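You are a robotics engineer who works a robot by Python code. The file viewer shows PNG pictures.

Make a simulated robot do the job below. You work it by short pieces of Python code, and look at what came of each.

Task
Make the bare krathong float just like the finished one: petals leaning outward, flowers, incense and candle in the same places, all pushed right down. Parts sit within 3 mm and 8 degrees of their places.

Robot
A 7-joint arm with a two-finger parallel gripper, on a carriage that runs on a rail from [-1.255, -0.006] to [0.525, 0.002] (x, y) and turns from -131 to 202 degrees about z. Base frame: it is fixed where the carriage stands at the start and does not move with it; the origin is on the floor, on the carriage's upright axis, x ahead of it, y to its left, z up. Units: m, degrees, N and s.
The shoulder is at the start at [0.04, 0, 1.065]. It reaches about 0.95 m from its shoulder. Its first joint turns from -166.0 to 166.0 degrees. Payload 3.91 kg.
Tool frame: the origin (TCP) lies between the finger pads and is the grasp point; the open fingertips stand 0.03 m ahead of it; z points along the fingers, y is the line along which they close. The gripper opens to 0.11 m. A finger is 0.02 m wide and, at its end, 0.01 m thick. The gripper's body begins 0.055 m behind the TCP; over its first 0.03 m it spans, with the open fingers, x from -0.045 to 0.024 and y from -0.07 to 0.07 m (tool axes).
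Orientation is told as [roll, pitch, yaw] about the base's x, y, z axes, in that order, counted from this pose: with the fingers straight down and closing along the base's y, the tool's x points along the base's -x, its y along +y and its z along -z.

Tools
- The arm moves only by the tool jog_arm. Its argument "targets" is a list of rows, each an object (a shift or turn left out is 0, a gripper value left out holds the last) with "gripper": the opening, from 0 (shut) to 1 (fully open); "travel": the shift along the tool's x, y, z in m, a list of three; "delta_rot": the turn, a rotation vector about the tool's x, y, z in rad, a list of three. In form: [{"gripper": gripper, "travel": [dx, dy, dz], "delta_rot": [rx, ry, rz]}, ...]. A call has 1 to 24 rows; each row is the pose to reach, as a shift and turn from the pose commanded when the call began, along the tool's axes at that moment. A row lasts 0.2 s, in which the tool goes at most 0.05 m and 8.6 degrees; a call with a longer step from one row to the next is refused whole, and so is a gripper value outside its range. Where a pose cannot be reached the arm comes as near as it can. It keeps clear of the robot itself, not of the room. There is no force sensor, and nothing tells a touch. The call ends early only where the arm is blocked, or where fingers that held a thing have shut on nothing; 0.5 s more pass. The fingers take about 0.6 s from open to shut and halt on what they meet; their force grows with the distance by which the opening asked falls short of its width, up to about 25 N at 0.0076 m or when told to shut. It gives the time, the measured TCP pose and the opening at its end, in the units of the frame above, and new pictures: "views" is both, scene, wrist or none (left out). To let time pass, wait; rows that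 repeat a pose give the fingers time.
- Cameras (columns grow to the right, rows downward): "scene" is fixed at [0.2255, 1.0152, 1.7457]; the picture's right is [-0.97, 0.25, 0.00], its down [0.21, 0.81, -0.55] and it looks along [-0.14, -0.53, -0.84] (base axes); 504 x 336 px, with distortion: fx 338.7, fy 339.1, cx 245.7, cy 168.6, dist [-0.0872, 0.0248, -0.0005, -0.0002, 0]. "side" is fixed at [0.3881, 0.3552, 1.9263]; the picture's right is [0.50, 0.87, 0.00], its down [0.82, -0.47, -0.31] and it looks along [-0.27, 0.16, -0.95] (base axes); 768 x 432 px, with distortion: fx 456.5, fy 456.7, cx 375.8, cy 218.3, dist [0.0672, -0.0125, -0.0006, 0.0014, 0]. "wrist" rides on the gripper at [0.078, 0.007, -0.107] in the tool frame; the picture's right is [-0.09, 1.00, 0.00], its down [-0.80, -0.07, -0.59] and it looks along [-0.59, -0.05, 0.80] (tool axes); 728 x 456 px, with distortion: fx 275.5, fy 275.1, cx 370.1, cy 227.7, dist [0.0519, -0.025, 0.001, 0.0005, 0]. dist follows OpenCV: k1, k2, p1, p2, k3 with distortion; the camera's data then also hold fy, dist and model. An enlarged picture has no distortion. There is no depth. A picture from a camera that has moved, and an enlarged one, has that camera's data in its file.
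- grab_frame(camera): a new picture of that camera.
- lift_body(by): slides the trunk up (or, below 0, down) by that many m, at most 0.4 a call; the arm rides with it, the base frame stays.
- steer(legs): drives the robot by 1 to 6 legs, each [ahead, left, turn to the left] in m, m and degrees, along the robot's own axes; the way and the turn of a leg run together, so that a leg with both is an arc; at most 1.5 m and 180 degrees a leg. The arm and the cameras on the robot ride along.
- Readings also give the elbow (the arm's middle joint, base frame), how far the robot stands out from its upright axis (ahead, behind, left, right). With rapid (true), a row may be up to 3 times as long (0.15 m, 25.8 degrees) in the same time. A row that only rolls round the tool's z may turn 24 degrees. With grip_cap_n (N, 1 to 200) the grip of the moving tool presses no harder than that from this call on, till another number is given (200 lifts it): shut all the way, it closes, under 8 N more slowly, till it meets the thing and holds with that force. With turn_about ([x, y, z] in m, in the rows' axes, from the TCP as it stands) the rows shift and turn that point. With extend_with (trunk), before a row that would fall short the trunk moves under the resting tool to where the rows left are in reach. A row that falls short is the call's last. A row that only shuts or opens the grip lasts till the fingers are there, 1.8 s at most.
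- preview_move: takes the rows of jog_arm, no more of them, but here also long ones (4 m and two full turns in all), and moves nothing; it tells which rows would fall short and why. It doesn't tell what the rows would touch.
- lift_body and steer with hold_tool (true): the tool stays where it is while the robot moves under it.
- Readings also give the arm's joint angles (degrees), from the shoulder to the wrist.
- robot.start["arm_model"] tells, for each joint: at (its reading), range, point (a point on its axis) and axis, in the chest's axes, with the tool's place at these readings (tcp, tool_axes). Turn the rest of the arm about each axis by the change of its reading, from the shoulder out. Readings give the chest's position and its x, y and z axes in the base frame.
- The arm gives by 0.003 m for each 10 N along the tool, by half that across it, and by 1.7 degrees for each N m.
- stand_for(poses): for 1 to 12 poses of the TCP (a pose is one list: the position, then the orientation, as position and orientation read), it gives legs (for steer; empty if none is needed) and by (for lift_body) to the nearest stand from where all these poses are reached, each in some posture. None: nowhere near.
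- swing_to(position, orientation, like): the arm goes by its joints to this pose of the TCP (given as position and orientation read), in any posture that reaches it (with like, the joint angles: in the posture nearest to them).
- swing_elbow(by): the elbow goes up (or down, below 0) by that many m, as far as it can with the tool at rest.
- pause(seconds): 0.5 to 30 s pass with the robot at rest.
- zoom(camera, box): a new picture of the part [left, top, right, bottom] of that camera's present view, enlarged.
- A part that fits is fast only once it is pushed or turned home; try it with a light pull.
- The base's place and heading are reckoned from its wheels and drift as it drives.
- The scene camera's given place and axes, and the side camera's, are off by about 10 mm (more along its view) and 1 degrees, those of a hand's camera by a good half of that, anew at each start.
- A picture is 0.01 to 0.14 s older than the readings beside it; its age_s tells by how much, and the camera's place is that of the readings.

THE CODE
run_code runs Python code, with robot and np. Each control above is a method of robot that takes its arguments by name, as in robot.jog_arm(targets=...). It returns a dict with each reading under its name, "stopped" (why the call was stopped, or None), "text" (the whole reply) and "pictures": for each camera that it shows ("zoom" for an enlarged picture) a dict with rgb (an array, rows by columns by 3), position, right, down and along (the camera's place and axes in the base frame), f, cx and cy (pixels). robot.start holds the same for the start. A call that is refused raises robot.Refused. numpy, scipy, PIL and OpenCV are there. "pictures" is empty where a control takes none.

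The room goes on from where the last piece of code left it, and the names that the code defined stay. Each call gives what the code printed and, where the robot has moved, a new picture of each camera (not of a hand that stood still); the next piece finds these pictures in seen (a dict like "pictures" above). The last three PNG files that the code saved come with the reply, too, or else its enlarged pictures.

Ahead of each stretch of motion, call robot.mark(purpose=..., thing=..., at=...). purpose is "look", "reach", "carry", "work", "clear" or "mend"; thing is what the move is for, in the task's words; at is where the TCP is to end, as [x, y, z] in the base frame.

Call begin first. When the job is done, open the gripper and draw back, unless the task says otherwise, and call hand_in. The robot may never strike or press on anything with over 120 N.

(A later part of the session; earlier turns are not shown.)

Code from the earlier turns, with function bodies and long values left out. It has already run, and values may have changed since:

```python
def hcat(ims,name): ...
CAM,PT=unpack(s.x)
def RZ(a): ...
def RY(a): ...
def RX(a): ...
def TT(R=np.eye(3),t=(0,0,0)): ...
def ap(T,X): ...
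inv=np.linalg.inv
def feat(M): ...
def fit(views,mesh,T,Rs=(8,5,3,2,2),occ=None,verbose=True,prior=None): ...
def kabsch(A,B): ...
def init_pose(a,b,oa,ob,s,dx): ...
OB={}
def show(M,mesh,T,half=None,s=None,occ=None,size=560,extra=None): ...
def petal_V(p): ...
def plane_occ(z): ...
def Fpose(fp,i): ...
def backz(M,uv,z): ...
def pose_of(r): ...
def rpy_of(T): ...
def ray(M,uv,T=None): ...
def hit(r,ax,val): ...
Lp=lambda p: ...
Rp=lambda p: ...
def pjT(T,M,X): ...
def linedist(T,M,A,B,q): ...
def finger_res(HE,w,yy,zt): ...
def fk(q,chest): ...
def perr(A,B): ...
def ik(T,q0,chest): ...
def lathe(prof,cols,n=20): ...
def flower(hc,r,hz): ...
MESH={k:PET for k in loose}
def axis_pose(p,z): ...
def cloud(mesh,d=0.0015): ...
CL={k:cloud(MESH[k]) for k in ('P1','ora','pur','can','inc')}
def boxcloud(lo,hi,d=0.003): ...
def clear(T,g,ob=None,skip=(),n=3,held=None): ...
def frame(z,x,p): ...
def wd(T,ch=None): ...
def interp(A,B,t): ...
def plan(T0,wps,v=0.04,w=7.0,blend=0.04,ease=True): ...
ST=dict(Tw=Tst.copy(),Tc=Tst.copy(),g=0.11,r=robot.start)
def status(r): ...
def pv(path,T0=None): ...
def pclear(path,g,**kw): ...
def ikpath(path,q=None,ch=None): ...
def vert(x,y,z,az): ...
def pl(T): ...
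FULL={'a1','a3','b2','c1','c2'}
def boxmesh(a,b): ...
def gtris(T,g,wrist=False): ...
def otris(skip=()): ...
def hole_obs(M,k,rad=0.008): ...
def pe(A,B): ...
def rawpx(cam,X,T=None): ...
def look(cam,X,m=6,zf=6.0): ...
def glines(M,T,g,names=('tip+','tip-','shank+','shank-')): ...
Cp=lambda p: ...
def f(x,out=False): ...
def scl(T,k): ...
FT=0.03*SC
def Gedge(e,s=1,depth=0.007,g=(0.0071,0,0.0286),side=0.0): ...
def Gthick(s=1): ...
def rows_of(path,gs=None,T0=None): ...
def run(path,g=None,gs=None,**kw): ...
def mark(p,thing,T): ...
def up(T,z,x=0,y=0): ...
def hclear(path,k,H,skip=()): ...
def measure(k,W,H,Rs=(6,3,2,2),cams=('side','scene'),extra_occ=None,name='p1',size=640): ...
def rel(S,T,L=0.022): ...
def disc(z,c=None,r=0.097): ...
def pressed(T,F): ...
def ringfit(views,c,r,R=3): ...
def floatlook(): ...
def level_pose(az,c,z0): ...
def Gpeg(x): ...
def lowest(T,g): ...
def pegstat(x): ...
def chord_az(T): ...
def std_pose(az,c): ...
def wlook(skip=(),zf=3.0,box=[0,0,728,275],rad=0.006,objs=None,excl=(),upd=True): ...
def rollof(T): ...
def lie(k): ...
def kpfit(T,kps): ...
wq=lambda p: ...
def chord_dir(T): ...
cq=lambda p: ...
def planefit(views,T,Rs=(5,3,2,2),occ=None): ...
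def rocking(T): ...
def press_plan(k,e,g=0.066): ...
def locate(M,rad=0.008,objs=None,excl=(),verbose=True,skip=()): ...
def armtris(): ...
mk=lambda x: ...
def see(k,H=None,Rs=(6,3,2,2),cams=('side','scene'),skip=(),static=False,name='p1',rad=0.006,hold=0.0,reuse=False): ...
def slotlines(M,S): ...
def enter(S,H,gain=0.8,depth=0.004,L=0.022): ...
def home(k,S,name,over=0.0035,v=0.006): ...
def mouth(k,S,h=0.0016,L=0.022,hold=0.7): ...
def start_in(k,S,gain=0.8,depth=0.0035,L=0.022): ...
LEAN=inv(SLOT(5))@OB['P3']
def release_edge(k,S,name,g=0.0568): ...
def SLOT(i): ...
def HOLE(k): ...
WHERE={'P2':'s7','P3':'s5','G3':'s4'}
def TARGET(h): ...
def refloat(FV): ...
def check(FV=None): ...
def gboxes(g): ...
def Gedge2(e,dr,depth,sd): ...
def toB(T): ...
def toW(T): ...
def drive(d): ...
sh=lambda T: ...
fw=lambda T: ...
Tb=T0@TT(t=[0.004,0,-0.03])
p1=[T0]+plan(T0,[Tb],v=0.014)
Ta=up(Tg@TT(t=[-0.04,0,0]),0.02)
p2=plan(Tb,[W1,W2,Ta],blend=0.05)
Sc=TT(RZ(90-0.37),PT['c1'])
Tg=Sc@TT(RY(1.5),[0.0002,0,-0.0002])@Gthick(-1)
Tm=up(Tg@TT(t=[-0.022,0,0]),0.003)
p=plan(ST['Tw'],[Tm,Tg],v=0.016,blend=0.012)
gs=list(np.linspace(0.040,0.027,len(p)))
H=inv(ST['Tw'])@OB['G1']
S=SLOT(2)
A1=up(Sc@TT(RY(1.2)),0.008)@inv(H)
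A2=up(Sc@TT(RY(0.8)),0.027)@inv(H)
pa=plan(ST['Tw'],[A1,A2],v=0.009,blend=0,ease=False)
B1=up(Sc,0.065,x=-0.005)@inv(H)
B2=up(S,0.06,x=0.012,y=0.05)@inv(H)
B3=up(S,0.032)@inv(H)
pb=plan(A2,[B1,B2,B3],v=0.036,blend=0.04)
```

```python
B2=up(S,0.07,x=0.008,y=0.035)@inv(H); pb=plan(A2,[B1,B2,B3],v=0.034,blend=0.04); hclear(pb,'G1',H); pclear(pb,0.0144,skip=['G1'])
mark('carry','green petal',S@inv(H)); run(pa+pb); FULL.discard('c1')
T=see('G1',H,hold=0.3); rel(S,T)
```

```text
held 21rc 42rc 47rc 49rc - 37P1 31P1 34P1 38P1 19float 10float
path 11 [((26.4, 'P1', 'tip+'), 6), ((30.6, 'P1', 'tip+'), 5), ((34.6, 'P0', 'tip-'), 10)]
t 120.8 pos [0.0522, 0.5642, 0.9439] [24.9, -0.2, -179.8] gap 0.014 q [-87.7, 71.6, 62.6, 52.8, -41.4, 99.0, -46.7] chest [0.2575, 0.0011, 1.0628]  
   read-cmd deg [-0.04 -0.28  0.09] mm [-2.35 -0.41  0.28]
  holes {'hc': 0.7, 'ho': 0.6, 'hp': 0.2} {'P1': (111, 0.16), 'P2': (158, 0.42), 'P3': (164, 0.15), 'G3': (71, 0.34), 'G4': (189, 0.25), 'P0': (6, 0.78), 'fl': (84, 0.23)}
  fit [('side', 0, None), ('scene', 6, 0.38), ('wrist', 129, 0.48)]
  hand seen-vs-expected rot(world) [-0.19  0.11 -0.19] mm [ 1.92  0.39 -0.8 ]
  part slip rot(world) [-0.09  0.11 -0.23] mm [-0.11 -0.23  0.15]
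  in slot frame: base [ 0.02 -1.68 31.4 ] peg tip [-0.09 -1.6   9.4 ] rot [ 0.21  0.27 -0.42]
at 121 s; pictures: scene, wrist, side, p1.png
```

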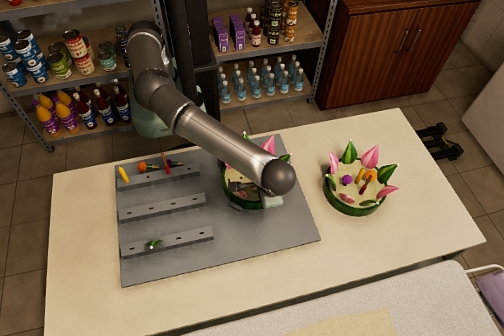

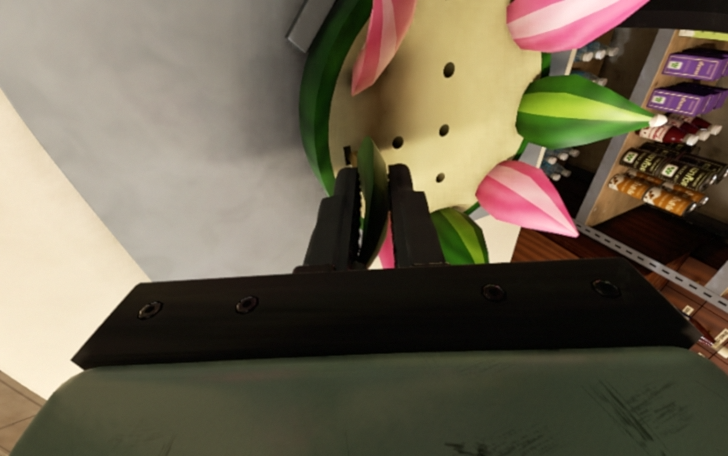

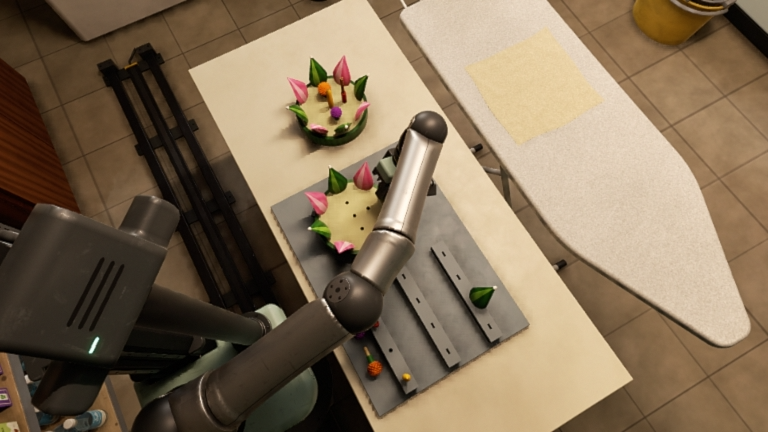

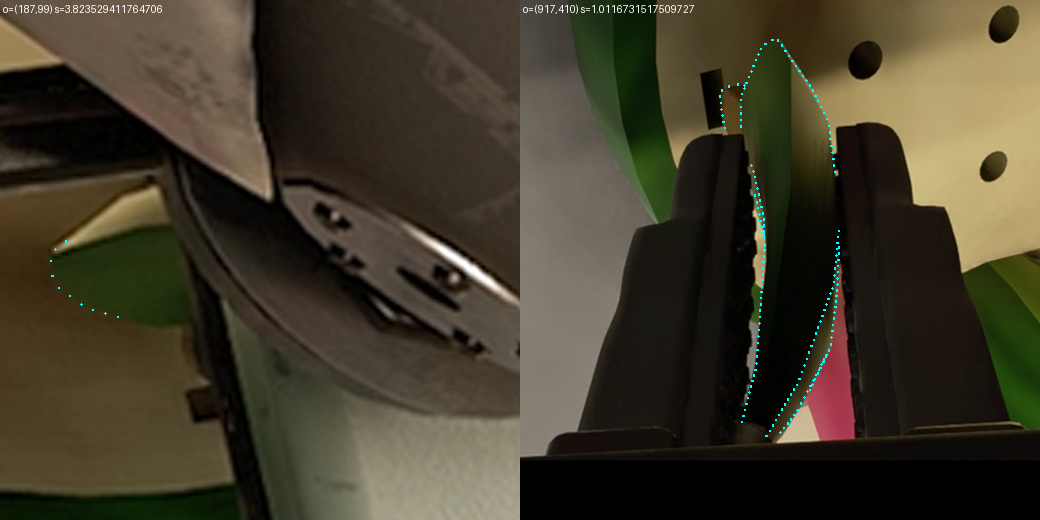

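```python
FULL.add('s2'); e=mouth('G1',S,h=0.002)
if np.abs(e[:2]).max()<0.0012: e=start_in('G1',S); print(e)
```

```text
t 121.7 pos [0.0504, 0.5652, 0.9365] [24.7, 0.3, -179.3] gap 0.014 q [-88.2, 72.0, 62.0, 52.7, -41.9, 98.7, -47.0] chest [0.2574, 0.0011, 1.0628]  
   read-cmd deg [-0.12  0.01  0.14] mm [-2.25  0.81  0.08]
  holes {'hc': 0.5, 'ho': 0.7, 'hp': 0.2} {'P1': (107, 0.2), 'P2': (156, 0.43), 'P3': (167, 0.17), 'G3': (65, 0.38), 'G4': (197, 0.29), 'P0': (6, 0.66), 'fl': (87, 0.15)}
  fit [('side', 0, None), ('scene', 7, 0.27), ('wrist', 129, 0.42)]
  hand seen-vs-expected rot(world) [ 0.03 -0.39  0.1 ] mm [-0.08  0.26  0.62]
  part slip rot(world) [-0.02  0.02 -0.04] mm [ 0.02 -0.04  0.03]
  in slot frame: base [ 0.24 -0.24 24.64] peg tip [ 0.24 -0.38  2.64] rot [-0.36 -0.    0.07]
t 122.6 pos [0.0503, 0.5648, 0.9318] [24.7, 0.3, -179.3] gap 0.014 q [-88.2, 72.3, 61.7, 53.0, -42.0, 98.1, -47.0] chest [0.2575, 0.0011, 1.0628]  
   read-cmd deg [-0.12  0.01  0.14] mm [-2.02  0.58  1.42]
  holes {'hc': 0.5, 'ho': 0.6, 'hp': 0.2} {'P1': (121, 0.21), 'P2': (156, 0.41), 'P3': (168, 0.19), 'G3': (60, 0.34), 'G4': (205, 0.33), 'fl': (91, 0.21)}
  fit [('side', 0, None), ('scene', 7, 0.33), ('wrist', 123, 0.5)]
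  hand seen-vs-expected rot(world) [-0.   -0.01 -0.  ] mm [0.55 0.13 0.26]
  part slip rot(world) [-0.04  0.06  0.08] mm [ 0.04 -0.02  0.05]
  in slot frame: base [ 0.16 -0.53 18.81] peg tip [ 0.15 -0.65 -3.19] rot [-0.31  0.04  0.15]
[ 0.0001 -0.0006 -0.0032]
at 123 s; pictures: scene, wrist, side, p1.png
```

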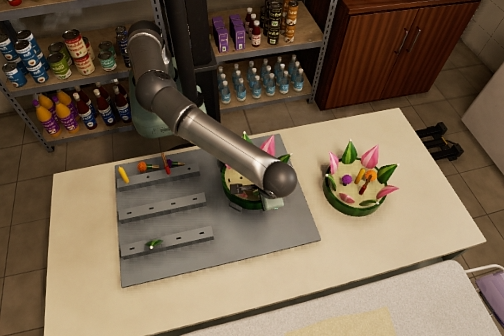

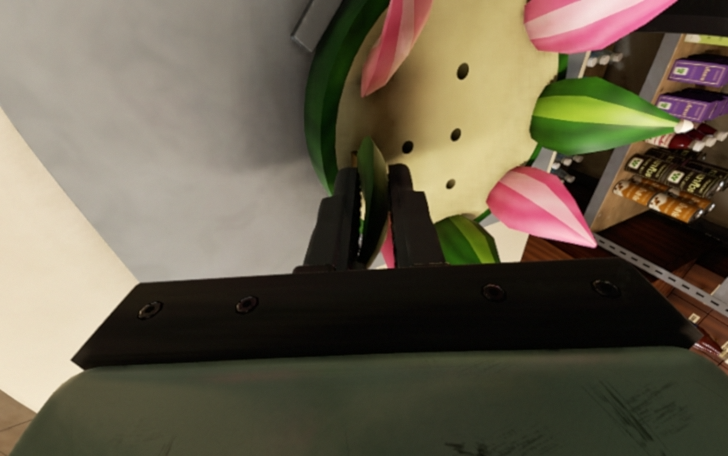

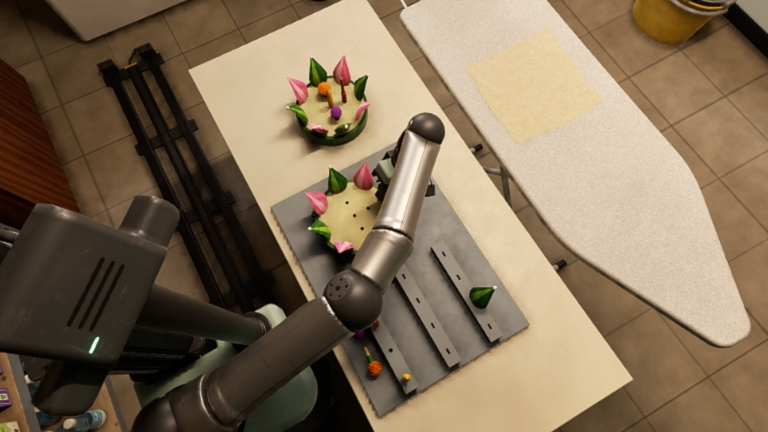

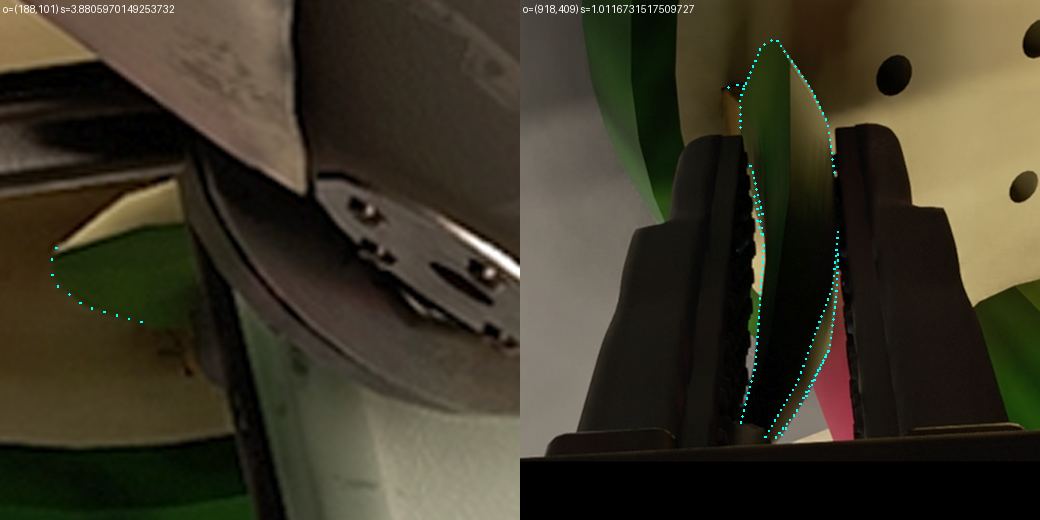

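```python
T=home('G1',S,'green petal',over=0.003)
```

```text
t 124.0 pos [0.0504, 0.5644, 0.9116] [24.6, -0.2, -179.2] gap 0.0141 q [-88.1, 73.6, 61.1, 53.6, -42.3, 96.2, -47.4] chest [0.2575, 0.001, 1.0628]  
   read-cmd deg [-0.04 -0.16 -0.17] mm [-1.64  0.27  0.27]
  holes {'hc': 0.6, 'ho': 0.6, 'hp': 0.4} {'P1': (146, 0.2), 'P2': (165, 0.46), 'P3': (161, 0.18), 'G3': (58, 0.36), 'G4': (234, 0.27), 'P0': (8, 0.42), 'fl': (95, 0.16)}
  fit [('side', 0, None), ('scene', 5, 0.24), ('wrist', 118, 0.53)]
  hand seen-vs-expected rot(world) [0.03 0.22 0.1 ] mm [-0.26  0.25 -0.17]
  part slip rot(world) [-0.03 -0.07 -0.05] mm [ 0.07 -0.02  0.09]
  in slot frame: base [ 0.3   0.16 -0.09] peg tip [  0.3    0.18 -22.09] rot [0.05 0.01 0.1 ]
at 124 s; pictures: scene, wrist, side, p1.png
```

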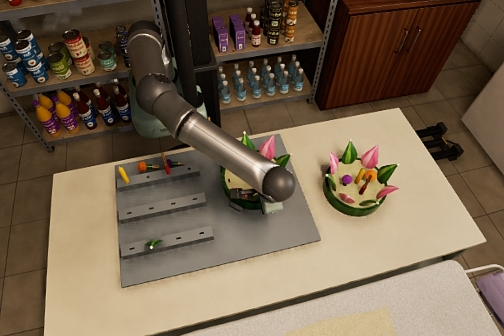

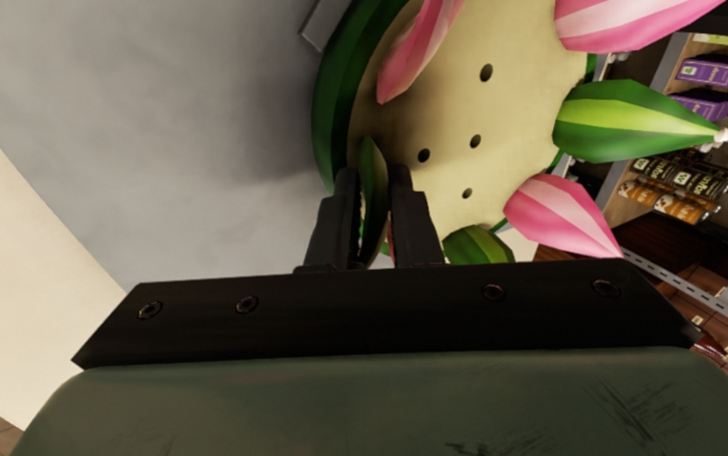

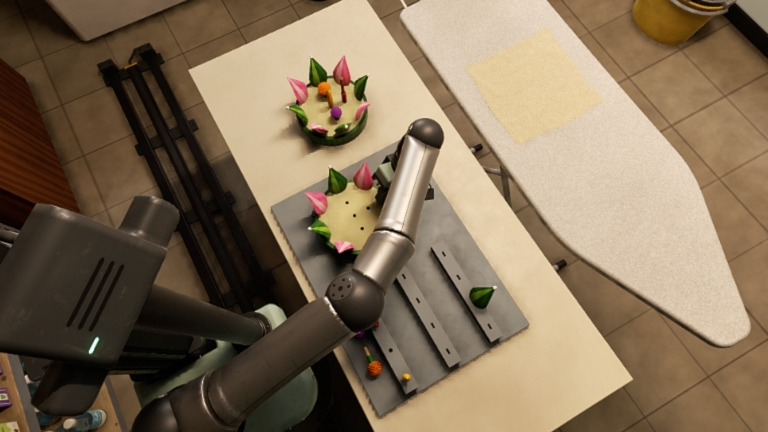

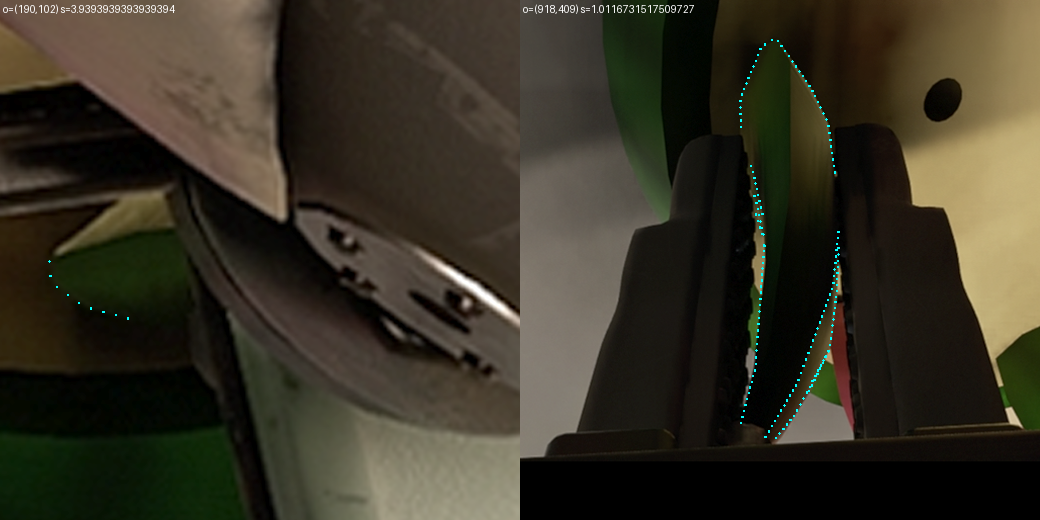

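```python
OB['G1']=S@TT(RY(2),[0.0003,0,0]); T0=ST['Tw']
Tb=T0@TT(t=[0,0,-0.078]); Tb=TT(RX(5)@Tb[:3,:3],Tb[:3,3]); print(np.round(Tb[:3,2],3),wd(Tb))
Sc=TT(RZ(90-0.37),PT['c2']); Tg=Sc@TT(RY(1.5),[0.0002,0,-0.0002])@Gthick(-1); Ta=up(Tg@TT(t=[-0.04,0,0]),0.02)
p1=[T0]+plan(T0,[Tb],v=0.022); g1=[0.025]+list(np.linspace(0.031,0.042,len(p1)-1))
print([clear(T,g,n=1)[0] for T,g in zip(p1,g1)])
W1=up(Tb,0.022,x=0.03,y=0.005); p2=plan(Tb,[W1,up(Ta,0.02,x=-0.08),Ta],blend=0.04)
print([clear(T,0.042,n=1)[0] for T in p2]); pv(p1+p2); print([wd(T) for T in p1+p2],wd(Tg))
```

```text
[ 0.004 -0.336 -0.942] 0.726
[(2.4, 'G1', 'shank-'), (5.1, 'G1', 'shank-'), (6.5, 'G1', 'shank-'), (8.9, 'G1', 'tip-'), (12.2, 'G1', 'tip-'), (17.7, 'G1', 'tip-')]
[(25.5, 'G1', 'tip-'), (41.6, 'P1', 'tip+'), (27.7, 'P1', 'tip+'), (37.2, 'P1', 'tip+'), (69.2, 'P1', 'tip+'), (81.3, 'table', 'tip-'), (34.7, 'rc', 'tip-'), (22.2, 'G2', 'tip-'), (13.2, 'G2', 'tip-')]
every row is in reach
[0.702, 0.705, 0.711, 0.717, 0.723, 0.726, 0.725, 0.723, 0.721, 0.722, 0.726, 0.729, 0.73, 0.729, 0.73] 0.732
at 124 s; pictures: scene, wrist, side
```

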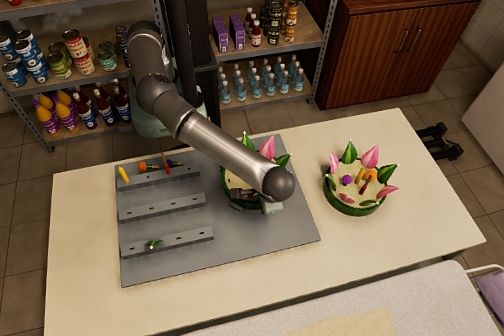

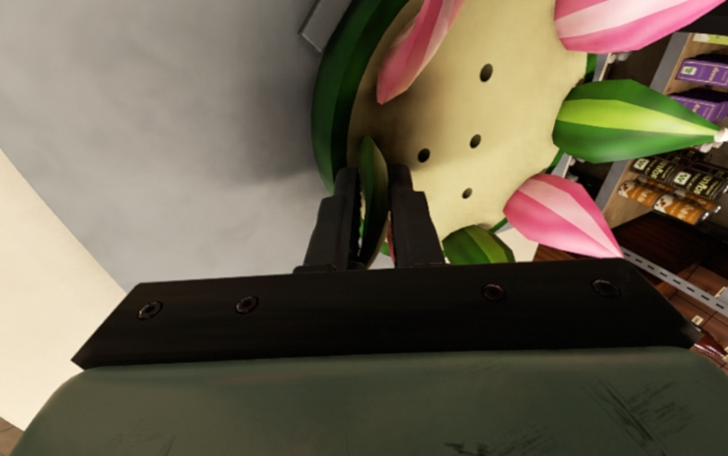

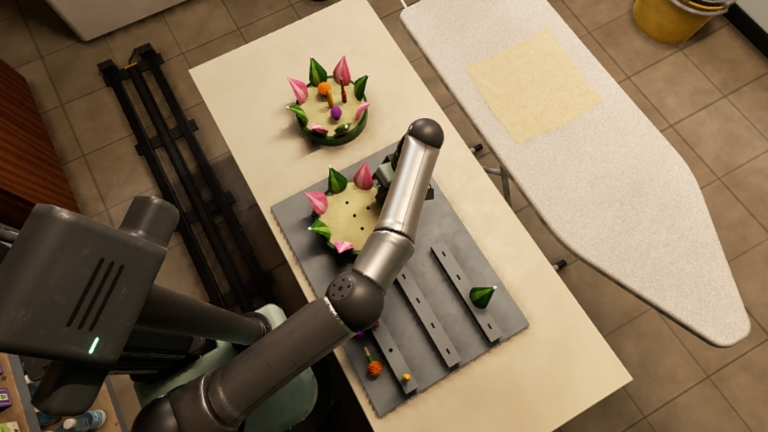

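```python
mark('clear','green petal',Tb); run(p1,gs=g1); WHERE['G1']='s2'
mark('reach','green petal',Tg); run(p2,g=0.042)
T=see('G2',static=True); rel(Sc,T)
FV=check()
```

```text
t 126.3 pos [0.0514, 0.5972, 0.9824] [19.6, -0.1, -179.2] gap 0.042 q [-92.1, 70.1, 60.3, 42.6, -42.8, 101.8, -51.5] chest [0.2576, 0.001, 1.0628]  
   read-cmd deg [-0.04 -0.1  -0.14] mm [-0.22  1.23  1.38]
t 128.5 pos [0.3225, 0.6293, 0.9168] [26.4, -0.3, -179.8] gap 0.042 q [-71.3, 76.2, 57.6, 40.1, -49.0, 106.6, -74.9] chest [0.2574, 0.001, 1.0631]  
   read-cmd deg [ 0.   -0.12 -0.19] mm [-2.06 -0.88  0.19]
  holes {'a0': 0.3, 'a2': 1.4, 'b1': 0.3, 'c0': 1.9, 'b2': 1.1, 'c1': 1.7} {'G2': (114, 0.46), 'ra': (42, 0.08), 'rb': (20, 0.08), 'rc': (25, 0.38)}
  fit [('side', 0, None), ('scene', 0, None), ('wrist', 139, 0.3)]
  hand seen-vs-expected rot(world) [0.1  0.23 0.07] mm [-2.05 -1.47 -0.67]
  part moved rot(world) [-0.54  0.08  0.06] mm [0.16 0.27 0.99]
  in slot frame: base [ 0.7  -0.17  0.35] peg tip [ -0.27  -0.14 -21.63] rot [0.07 2.5  0.07]
  float turn, shift [ 0.28  0.01 -0.18] n 10 res 0.06
P2 s7 [110, 151]  in slot frame: base [0.16 0.21 0.07] peg tip [ -0.54   0.25 -21.92] rot [0.14 1.81 2.62]
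P3 s5 [168, 163]  in slot frame: base [ 0.39 -0.3   0.04] peg tip [ -0.63  -0.18 -21.94] rot [ 0.3   2.65 -0.91]
G3 s4 [161, 130]  in slot frame: base [-0.24  0.06 -0.67] peg tip [ -0.54   0.05 -22.67] rot [-0.04  0.79  0.22]
P0 s3 [184, 95]  in slot frame: base [ 0.25  0.29 -0.35] peg tip [ -0.58   0.28 -22.33] rot [-0.04  2.17  0.05]
G4 s6 [135, 160]  in slot frame: base [-0.2   0.11 -0.15] peg tip [ -0.57   0.19 -22.15] rot [0.22 0.98 0.03]
P1 s1 [135, 81]  in slot frame: base [ 0.23  0.23 -0.27] peg tip [ -0.6    0.22 -22.26] rot [-0.    2.17  0.13]
G1 s2 [166, 81]  in slot frame: base [ 0.57  0.43 -0.71] peg tip [ -0.42   0.41 -22.69] rot [-0.05  2.58  0.07]
at 128 s; pictures: scene, wrist, side, p1.png
```

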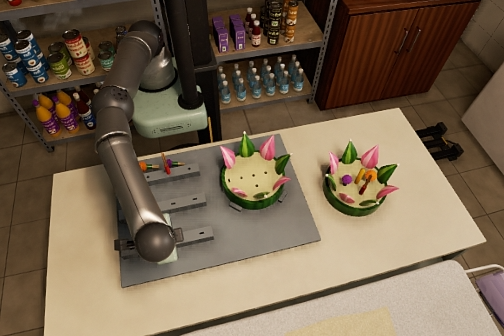

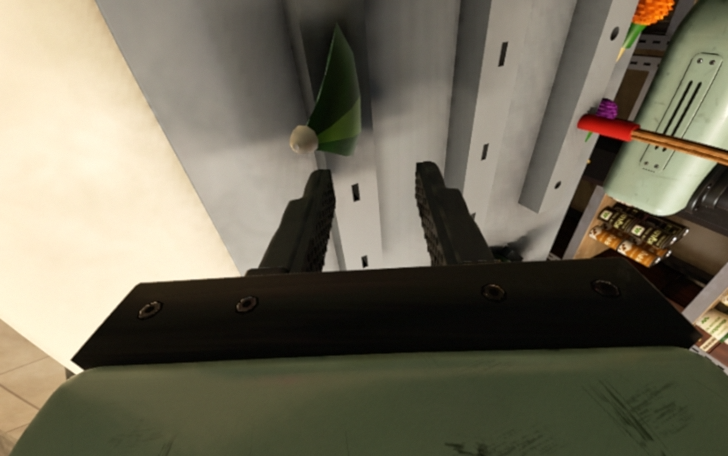

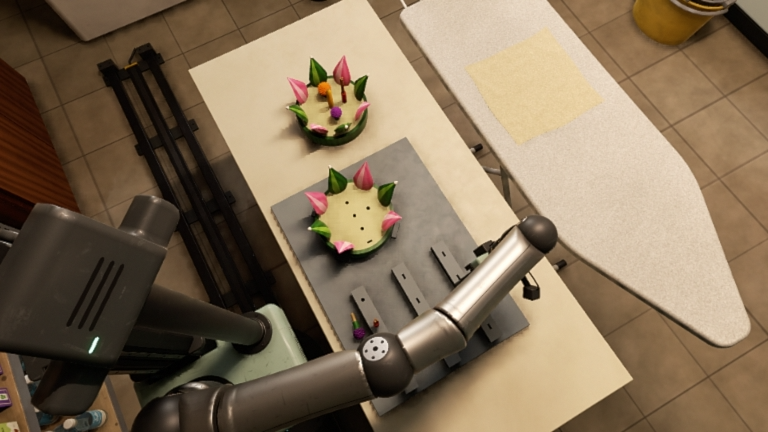

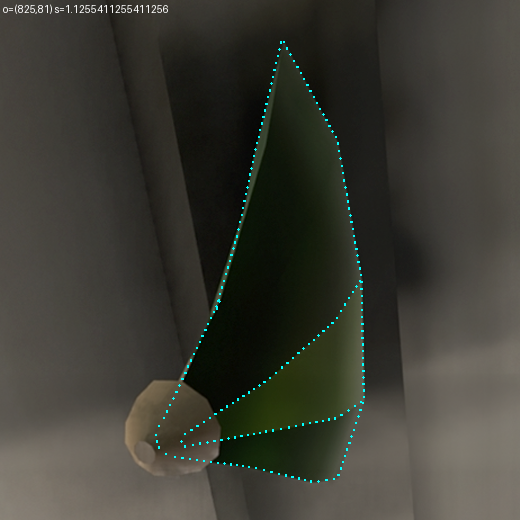

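```python
Tm=up(Tg@TT(t=[-0.022,0,0]),0.003)
p=plan(ST['Tw'],[Tm,Tg],v=0.016,blend=0.012); gs=list(np.linspace(0.040,0.027,len(p)))
print([clear(T,g,n=1)[0] for T,g in zip(p,gs)])
if min(clear(T,g,n=1)[0][0] for T,g in zip(p,gs))>3:
    mark('reach','green petal',Tg); run(p+[Tg],gs=gs+[0.0]); T=see('G2',static=True); rel(Sc,T)
    OB['G2']=Sc@TT(RY(1.5),[0.0002,0,-0.0002]); H=inv(ST['Tw'])@OB['G2']; print(pe(inv(Gthick(-1)),H))
    S=SLOT(0)
    A1=up(Sc@TT(RY(1.2)),0.008)@inv(H); A2=up(Sc@TT(RY(0.8)),0.027)@inv(H)
    pa=plan(ST['Tw'],[A1,A2],v=0.009,blend=0,ease=False)
    B1=up(Sc@TT(RZ(-8)),0.065,x=-0.005,y=-0.005)@inv(H); B2=up(S@TT(RZ(5)),0.065,x=0.045,y=0.005)@inv(H); B3=up(S,0.032)@inv(H)
    pb=plan(A2,[B1,B2,B3],v=0.036,blend=0.04)
    hclear(pb,'G2',H); pclear(pb,0.0144,skip=['G2']); pv(pa+pb)
```

```text
[(11.7, 'G2', 'tip-'), (9.2, 'G2', 'tip-'), (8.2, 'G2', 'tip-'), (5.9, 'G2', 'shank-'), (4.6, 'G2', 'shank-')]
t 130.3 pos [0.3651, 0.6324, 0.8995] [26.4, -0.2, -179.7] gap 0.0137 q [-69.4, 77.9, 55.7, 37.8, -50.3, 106.0, -79.6] chest [0.2575, 0.0012, 1.0631]  
   read-cmd deg [ 0.1  -0.17 -0.4 ] mm [-0.8   0.75  1.78]
  holes {'a0': 0.3, 'a2': 0.1, 'b1': 0.2, 'c3': 0.1, 'b2': 0.2, 'b3': 0.3} {'G2': (36, 1.3), 'ra': (49, 0.16), 'rb': (31, 0.16), 'rc': (15, 1.05)}
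  fit [('side', 0, None), ('scene', 0, None), ('wrist', 107, 0.68)]
  hand seen-vs-expected rot(world) [ 0.12 -0.04  0.1 ] mm [-0.04  0.28  0.84]
  part moved rot(world) [-0.97 -1.71 -0.15] mm [ 0.38 -0.56  2.1 ]
  in slot frame: base [ 0.14 -0.56  2.44] peg tip [ -1.19  -1.19 -19.51] rot [-1.64  3.47 -0.12]
rot(world) [-0.12 -0.08  0.07] mm [-0.01 -0.03  0.89]
held 21rc 39rc 44rc 48rc - - - - - - - - 38float 18float 10float
path 15 [((33.9, 'P2', 'tip-'), 14), ((41.7, 'P1', 'tip-'), 13), ((54.9, 'P1', 'tip+'), 12)]
every row is in reach
at 130 s; pictures: scene, wrist, side, p1.png
```

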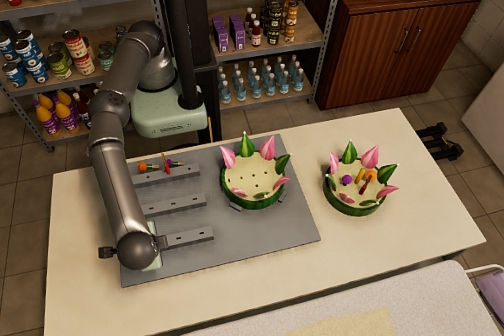

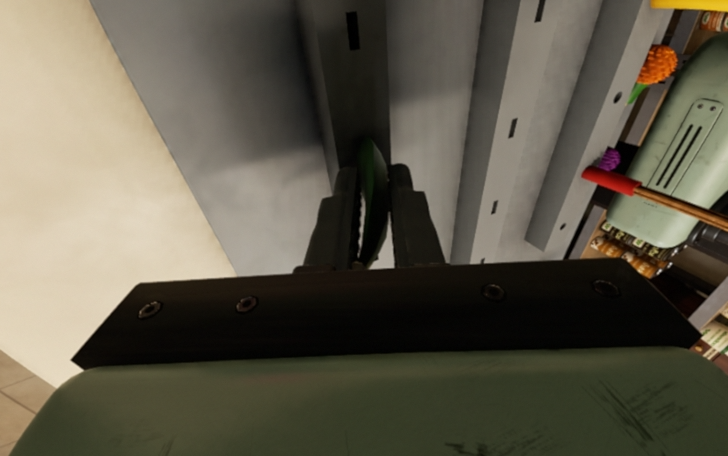

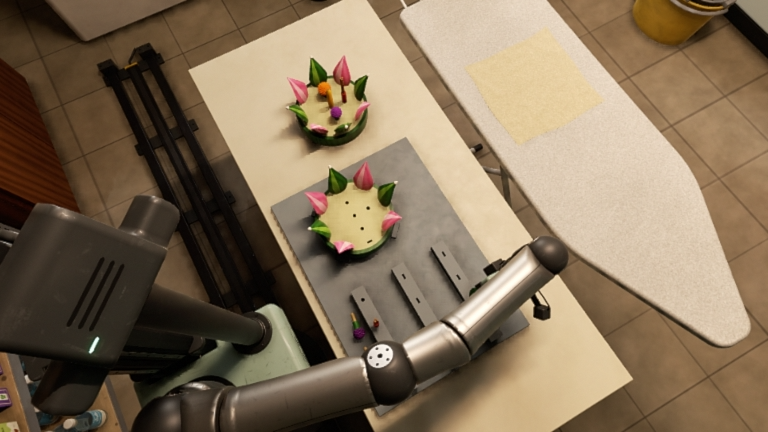

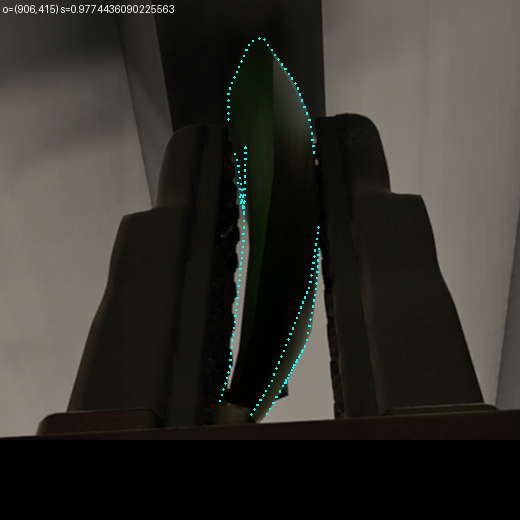

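```python
mark('carry','green petal',S@inv(H)); run(pa+pb); FULL.discard('c2')
T=see('G2',H,hold=0.3); rel(S,T)
```

```text
t 134.5 pos [0.1428, 0.4784, 0.9437] [24.7, 0.2, 90.5] gap 0.0137 q [-55.2, 44.0, 57.5, 109.8, -18.8, 38.9, 26.2] chest [0.2568, 0.0013, 1.0647]  
   read-cmd deg [ 0.09  0.13 -0.17] mm [-1.19  1.1   0.42]
  holes {'hc': 0.4, 'ho': 0.5, 'hi': 0.4, 'hp': 0.4, 'b0': 1.1, 'b1': 1.1} {'P2': (102, 0.52), 'P3': (153, 0.27), 'G3': (198, 0.46), 'G4': (21, 0.98), 'P0': (161, 0.32), 'G1': (72, 0.4), 'ra': (28, 0.16), 'rb': (37, 0.65), 'fl': (61, 0.14), 'F0': (89, 0.48), 'F7': (125, 0.51), 'F6': (87, 0.57), 'F1': (86, 0.64), 'F2': (67, 0.57), 'F3': (88, 0.52), 'F4': (87, 0.58), 'F5': (45, 0.37)}
  fit [('side', 0, None), ('scene', 44, 0.18), ('wrist', 126, 0.33)]
  hand seen-vs-expected rot(world) [-0.41 -0.25 -0.04] mm [-0.1   1.89 -1.36]
  part slip rot(world) [0.24 0.08 0.1 ] mm [-0.25  0.04  0.3 ]
  in slot frame: base [-0.16  1.63 30.88] peg tip [-0.1   1.57  8.88] rot [-0.17 -0.18  0.06]
at 134 s; pictures: scene, wrist, side, p1.png
```

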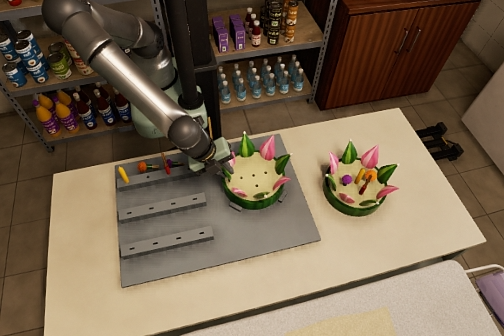

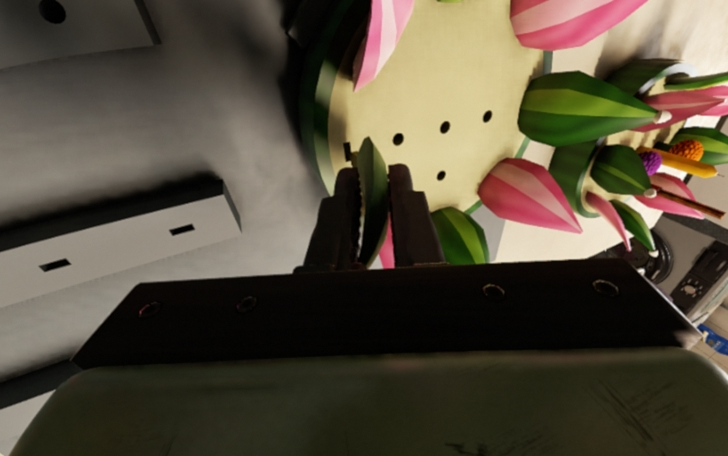

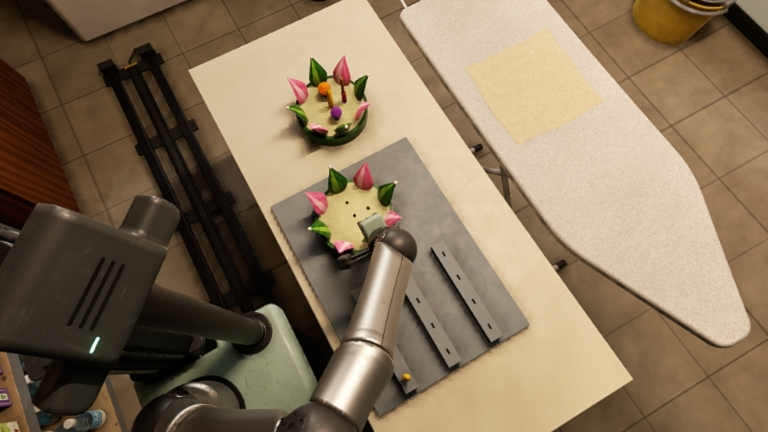

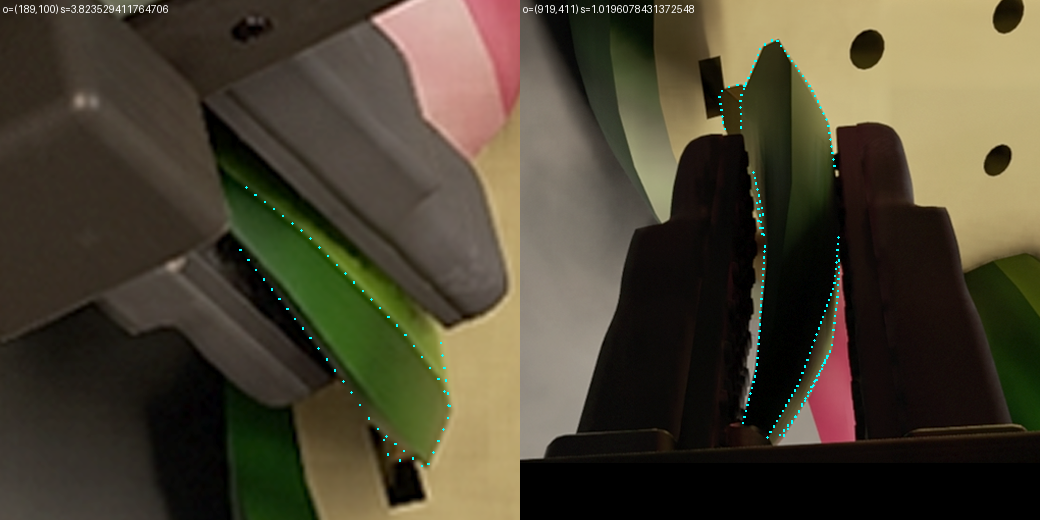

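```python
FULL.add('s0'); e=mouth('G2',S,h=0.002)
if np.abs(e[:2]).max()<0.0012:
    e=start_in('G2',S); print(e)
    if e[2]<-0.0025: T=home('G2',S,'green petal',over=0.003)
```

```text
t 135.3 pos [0.1418, 0.4758, 0.9356] [25.2, 0.1, 90.1] gap 0.0137 q [-55.0, 44.4, 57.2, 110.7, -18.9, 37.3, 26.1] chest [0.2568, 0.0012, 1.0647]  
   read-cmd deg [-0.23  0.05  0.16] mm [-2.46  0.21 -0.87]
  holes {'hc': 0.5, 'ho': 0.5, 'hi': 0.5, 'hp': 0.4, 'a0': 0.1, 'b0': 1.3} {'P2': (119, 0.47), 'P3': (163, 0.22), 'G3': (201, 0.46), 'G4': (38, 0.69), 'P0': (162, 0.31), 'G1': (68, 0.36), 'ra': (29, 0.1), 'rb': (33, 0.91), 'fl': (60, 0.15), 'F0': (93, 0.48), 'F7': (124, 0.53), 'F6': (81, 0.48), 'F1': (87, 0.59), 'F2': (64, 0.58), 'F3': (85, 0.56), 'F4': (88, 0.53), 'F5': (36, 0.31)}
  fit [('side', 0, None), ('scene', 47, 0.13), ('wrist', 129, 0.39)]
  hand seen-vs-expected rot(world) [-0.04  0.38 -0.37] mm [ 0.25 -0.58  0.47]
  part slip rot(world) [0.02 0.05 0.02] mm [-0.02  0.02  0.04]
  in slot frame: base [-0.05 -0.49 24.61] peg tip [-0.21 -0.5   2.61] rot [-0.02  0.43 -0.34]
t 136.4 pos [0.143, 0.4766, 0.9299] [25.2, 0.2, 90.1] gap 0.0137 q [-55.4, 44.9, 56.6, 110.7, -19.3, 36.8, 26.1] chest [0.2569, 0.0012, 1.0647]  
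   read-cmd deg [-0.23  0.14  0.21] mm [-1.45  0.58 -0.57]
  holes {'hc': 0.6, 'ho': 0.6, 'hi': 0.5, 'hp': 0.4, 'a0': 0.0, 'b0': 1.4} {'P2': (121, 0.49), 'P3': (159, 0.22), 'G3': (207, 0.42), 'G4': (32, 0.92), 'P0': (168, 0.33), 'G1': (62, 0.37), 'ra': (28, 0.13), 'rb': (34, 0.86), 'fl': (63, 0.28), 'F0': (98, 0.49), 'F7': (109, 0.58), 'F6': (71, 0.47), 'F1': (88, 0.61), 'F2': (68, 0.59), 'F3': (84, 0.5), 'F4': (71, 0.48), 'F5': (20, 0.34)}
  fit [('side', 0, None), ('scene', 46, 0.15), ('wrist', 124, 0.41)]
  hand seen-vs-expected rot(world) [-0.02 -0.04  0.  ] mm [ 0.42  0.31 -0.1 ]
  part slip rot(world) [-0.06  0.06  0.1 ] mm [-0.01 -0.07  0.07]
  in slot frame: base [ 0.57  0.13 18.46] peg tip [ 0.4   0.09 -3.54] rot [-0.09  0.45 -0.24]
[ 0.0004  0.0001 -0.0035]
t 137.9 pos [0.1413, 0.477, 0.9122] [24.8, -0.2, 90.5] gap 0.0137 q [-56.9, 46.2, 54.5, 111.2, -20.7, 34.7, 26.0] chest [0.2568, 0.0012, 1.0646]  
   read-cmd deg [-0.15 -0.06 -0.15] mm [-2.59  0.96  0.34]
  holes {'hc': 0.7, 'ho': 0.8, 'hi': 0.7, 'hp': 0.6, 'a0': 1.1, 'b0': 1.4} {'P1': (8, 0.47), 'P2': (157, 0.4), 'P3': (181, 0.34), 'G3': (232, 0.47), 'G4': (34, 0.52), 'P0': (169, 0.34), 'G1': (56, 0.51), 'ra': (25, 0.11), 'rb': (30, 0.23), 'fl': (54, 0.3), 'F0': (106, 0.49), 'F7': (53, 0.5), 'F6': (49, 0.33), 'F1': (94, 0.77), 'F2': (64, 0.51), 'F3': (86, 0.46), 'F4': (39, 0.77)}
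  fit [('side', 0, None), ('scene', 42, 0.14), ('wrist', 112, 0.4)]
  hand seen-vs-expected rot(world) [ 0.3  -0.09  0.32] mm [ 0.32 -0.24 -0.25]
  part slip rot(world) [-0.08  0.06  0.01] mm [-0.06 -0.04  0.04]
  in slot frame: base [ 0.5 -0.1 -0.2] peg tip [  0.46  -0.03 -22.2 ] rot [0.2  0.11 0.26]
at 138 s; pictures: scene, wrist, side, p1.png
```

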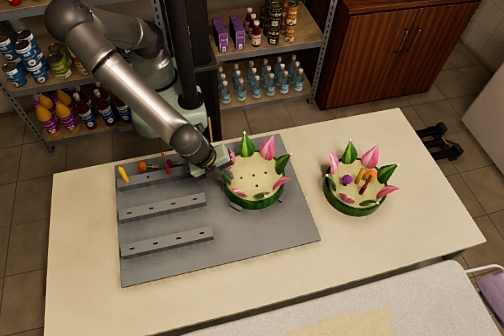

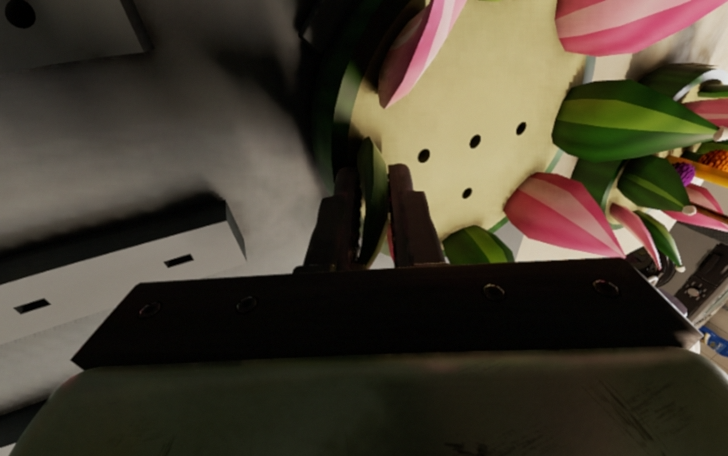

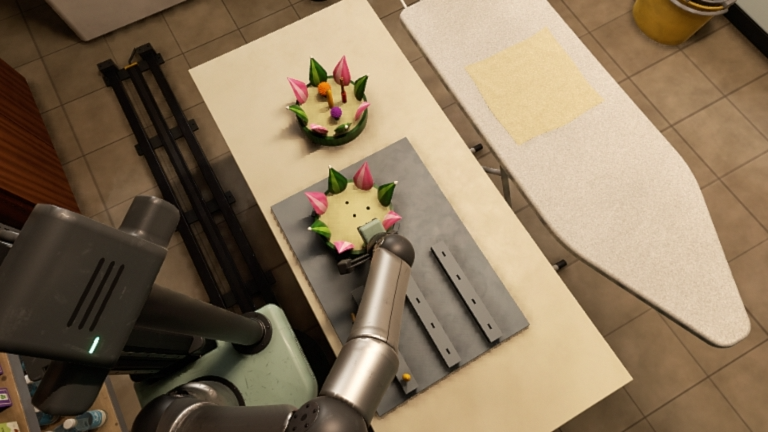

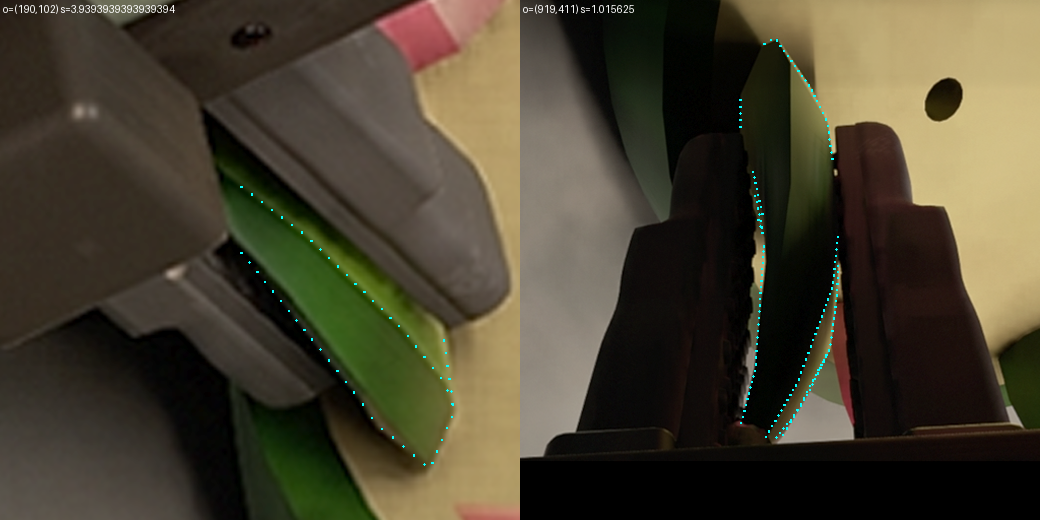

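```python
for k in('inc','can','ora','pur'):
    V=MESH[k].V; r=np.hypot(V[:,0],V[:,1]); print(k,sorted({(round(z*1000,1),round(a*1000,1)) for z,a in zip(V[:,2],r)}), len(CL[k]), np.hypot(CL[k][:,0],CL[k][:,1]).max(), CL[k][:,2].max())
for h in(0.020,0.024,0.028):
    T=vert(*(OB['inc'][:3,3]+[0,0,h+FT]),-90); print(h,clear(T,0.0135,n=3),clear(T,0.03,n=3))
Mi=look('scene',ap(OB['inc'],MESH['inc'].V)); Mc=look('scene',ap(OB['can'],MESH['can'].V)); 
hcat([show(Mi,MESH['inc'],OB['inc'],size=700),show(Mc,MESH['can'],OB['can'],size=700)],'p1')
```

```text
inc [(np.float64(-23.3), np.float64(2.0)), (np.float64(-19.3), np.float64(4.0)), (np.float64(0.0), np.float64(4.0)), (np.float64(0.0), np.float64(6.5)), (np.float64(40.0), np.float64(4.5)), (np.float64(40.0), np.float64(6.5)), (np.float64(101.0), np.float64(4.5))] 3449 0.006500000000000001 0.101
can [(np.float64(-23.3), np.float64(2.0)), (np.float64(-19.3), np.float64(4.0)), (np.float64(0.0), np.float64(4.0)), (np.float64(0.0), np.float64(7.0)), (np.float64(69.0), np.float64(7.0)), (np.float64(73.0), np.float64(2.0))] 3540 0.00705 0.073
ora [(np.float64(-23.3), np.float64(2.0)), (np.float64(-19.3), np.float64(4.0)), (np.float64(0.0), np.float64(4.0)), (np.float64(0.0), np.float64(6.5)), (np.float64(12.0), np.float64(6.5)), (np.float64(17.0), np.float64(8.0)), (np.float64(19.4), np.float64(10.9)), (np.float64(23.2), np.float64(14.7)), (np.float64(28.0), np.float64(16.7)), (np.float64(33.0), np.float64(16.7)), (np.float64(37.8), np.float64(14.7)), (np.float64(41.6), np.float64(10.9)), (np.float64(44.1), np.float64(5.8)), (np.float64(44.9), np.float64(1.5))] 4269 0.016741731801207537 0.044944823122330314
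pur [(np.float64(-23.3), np.float64(2.0)), (np.float64(-19.3), np.float64(4.0)), (np.float64(0.0), np.float64(4.0)), (np.float64(0.0), np.float64(6.5)), (np.float64(12.0), np.float64(6.5)), (np.float64(17.0), np.float64(8.0)), (np.float64(18.9), np.float64(9.0)), (np.float64(22.2), np.float64(12.1)), (np.float64(26.3), np.float64(13.8)), (np.float64(30.7), np.float64(13.8)), (np.float64(34.8), np.float64(12.1)), (np.float64(38.1), np.float64(9.0)), (np.float64(40.2), np.float64(4.8)), (np.float64(41.0), np.float64(1.2))] 3433 0.013787308542170914 0.04095243372614682
0.02 [(-0.8, 'inc', 'car+'), (20.0, 'ra', 'tip+'), (33.3, 'pur', 'tip+')] [(5.5, 'inc', 'body'), (20.0, 'ra', 'tip+'), (34.4, 'pur', 'tip+')]
0.024 [(-0.8, 'inc', 'car+'), (24.0, 'ra', 'tip+'), (36.1, 'pur', 'tip+')] [(7.4, 'inc', 'car+'), (24.0, 'ra', 'tip+'), (37.0, 'pur', 'tip+')]
0.028 [(0.2, 'inc', 'tip+'), (28.0, 'ra', 'tip+'), (39.0, 'pur', 'tip+')] [(7.6, 'inc', 'car+'), (28.0, 'ra', 'tip+'), (39.9, 'pur', 'tip+')]
at 138 s; pictures: p1.png
```

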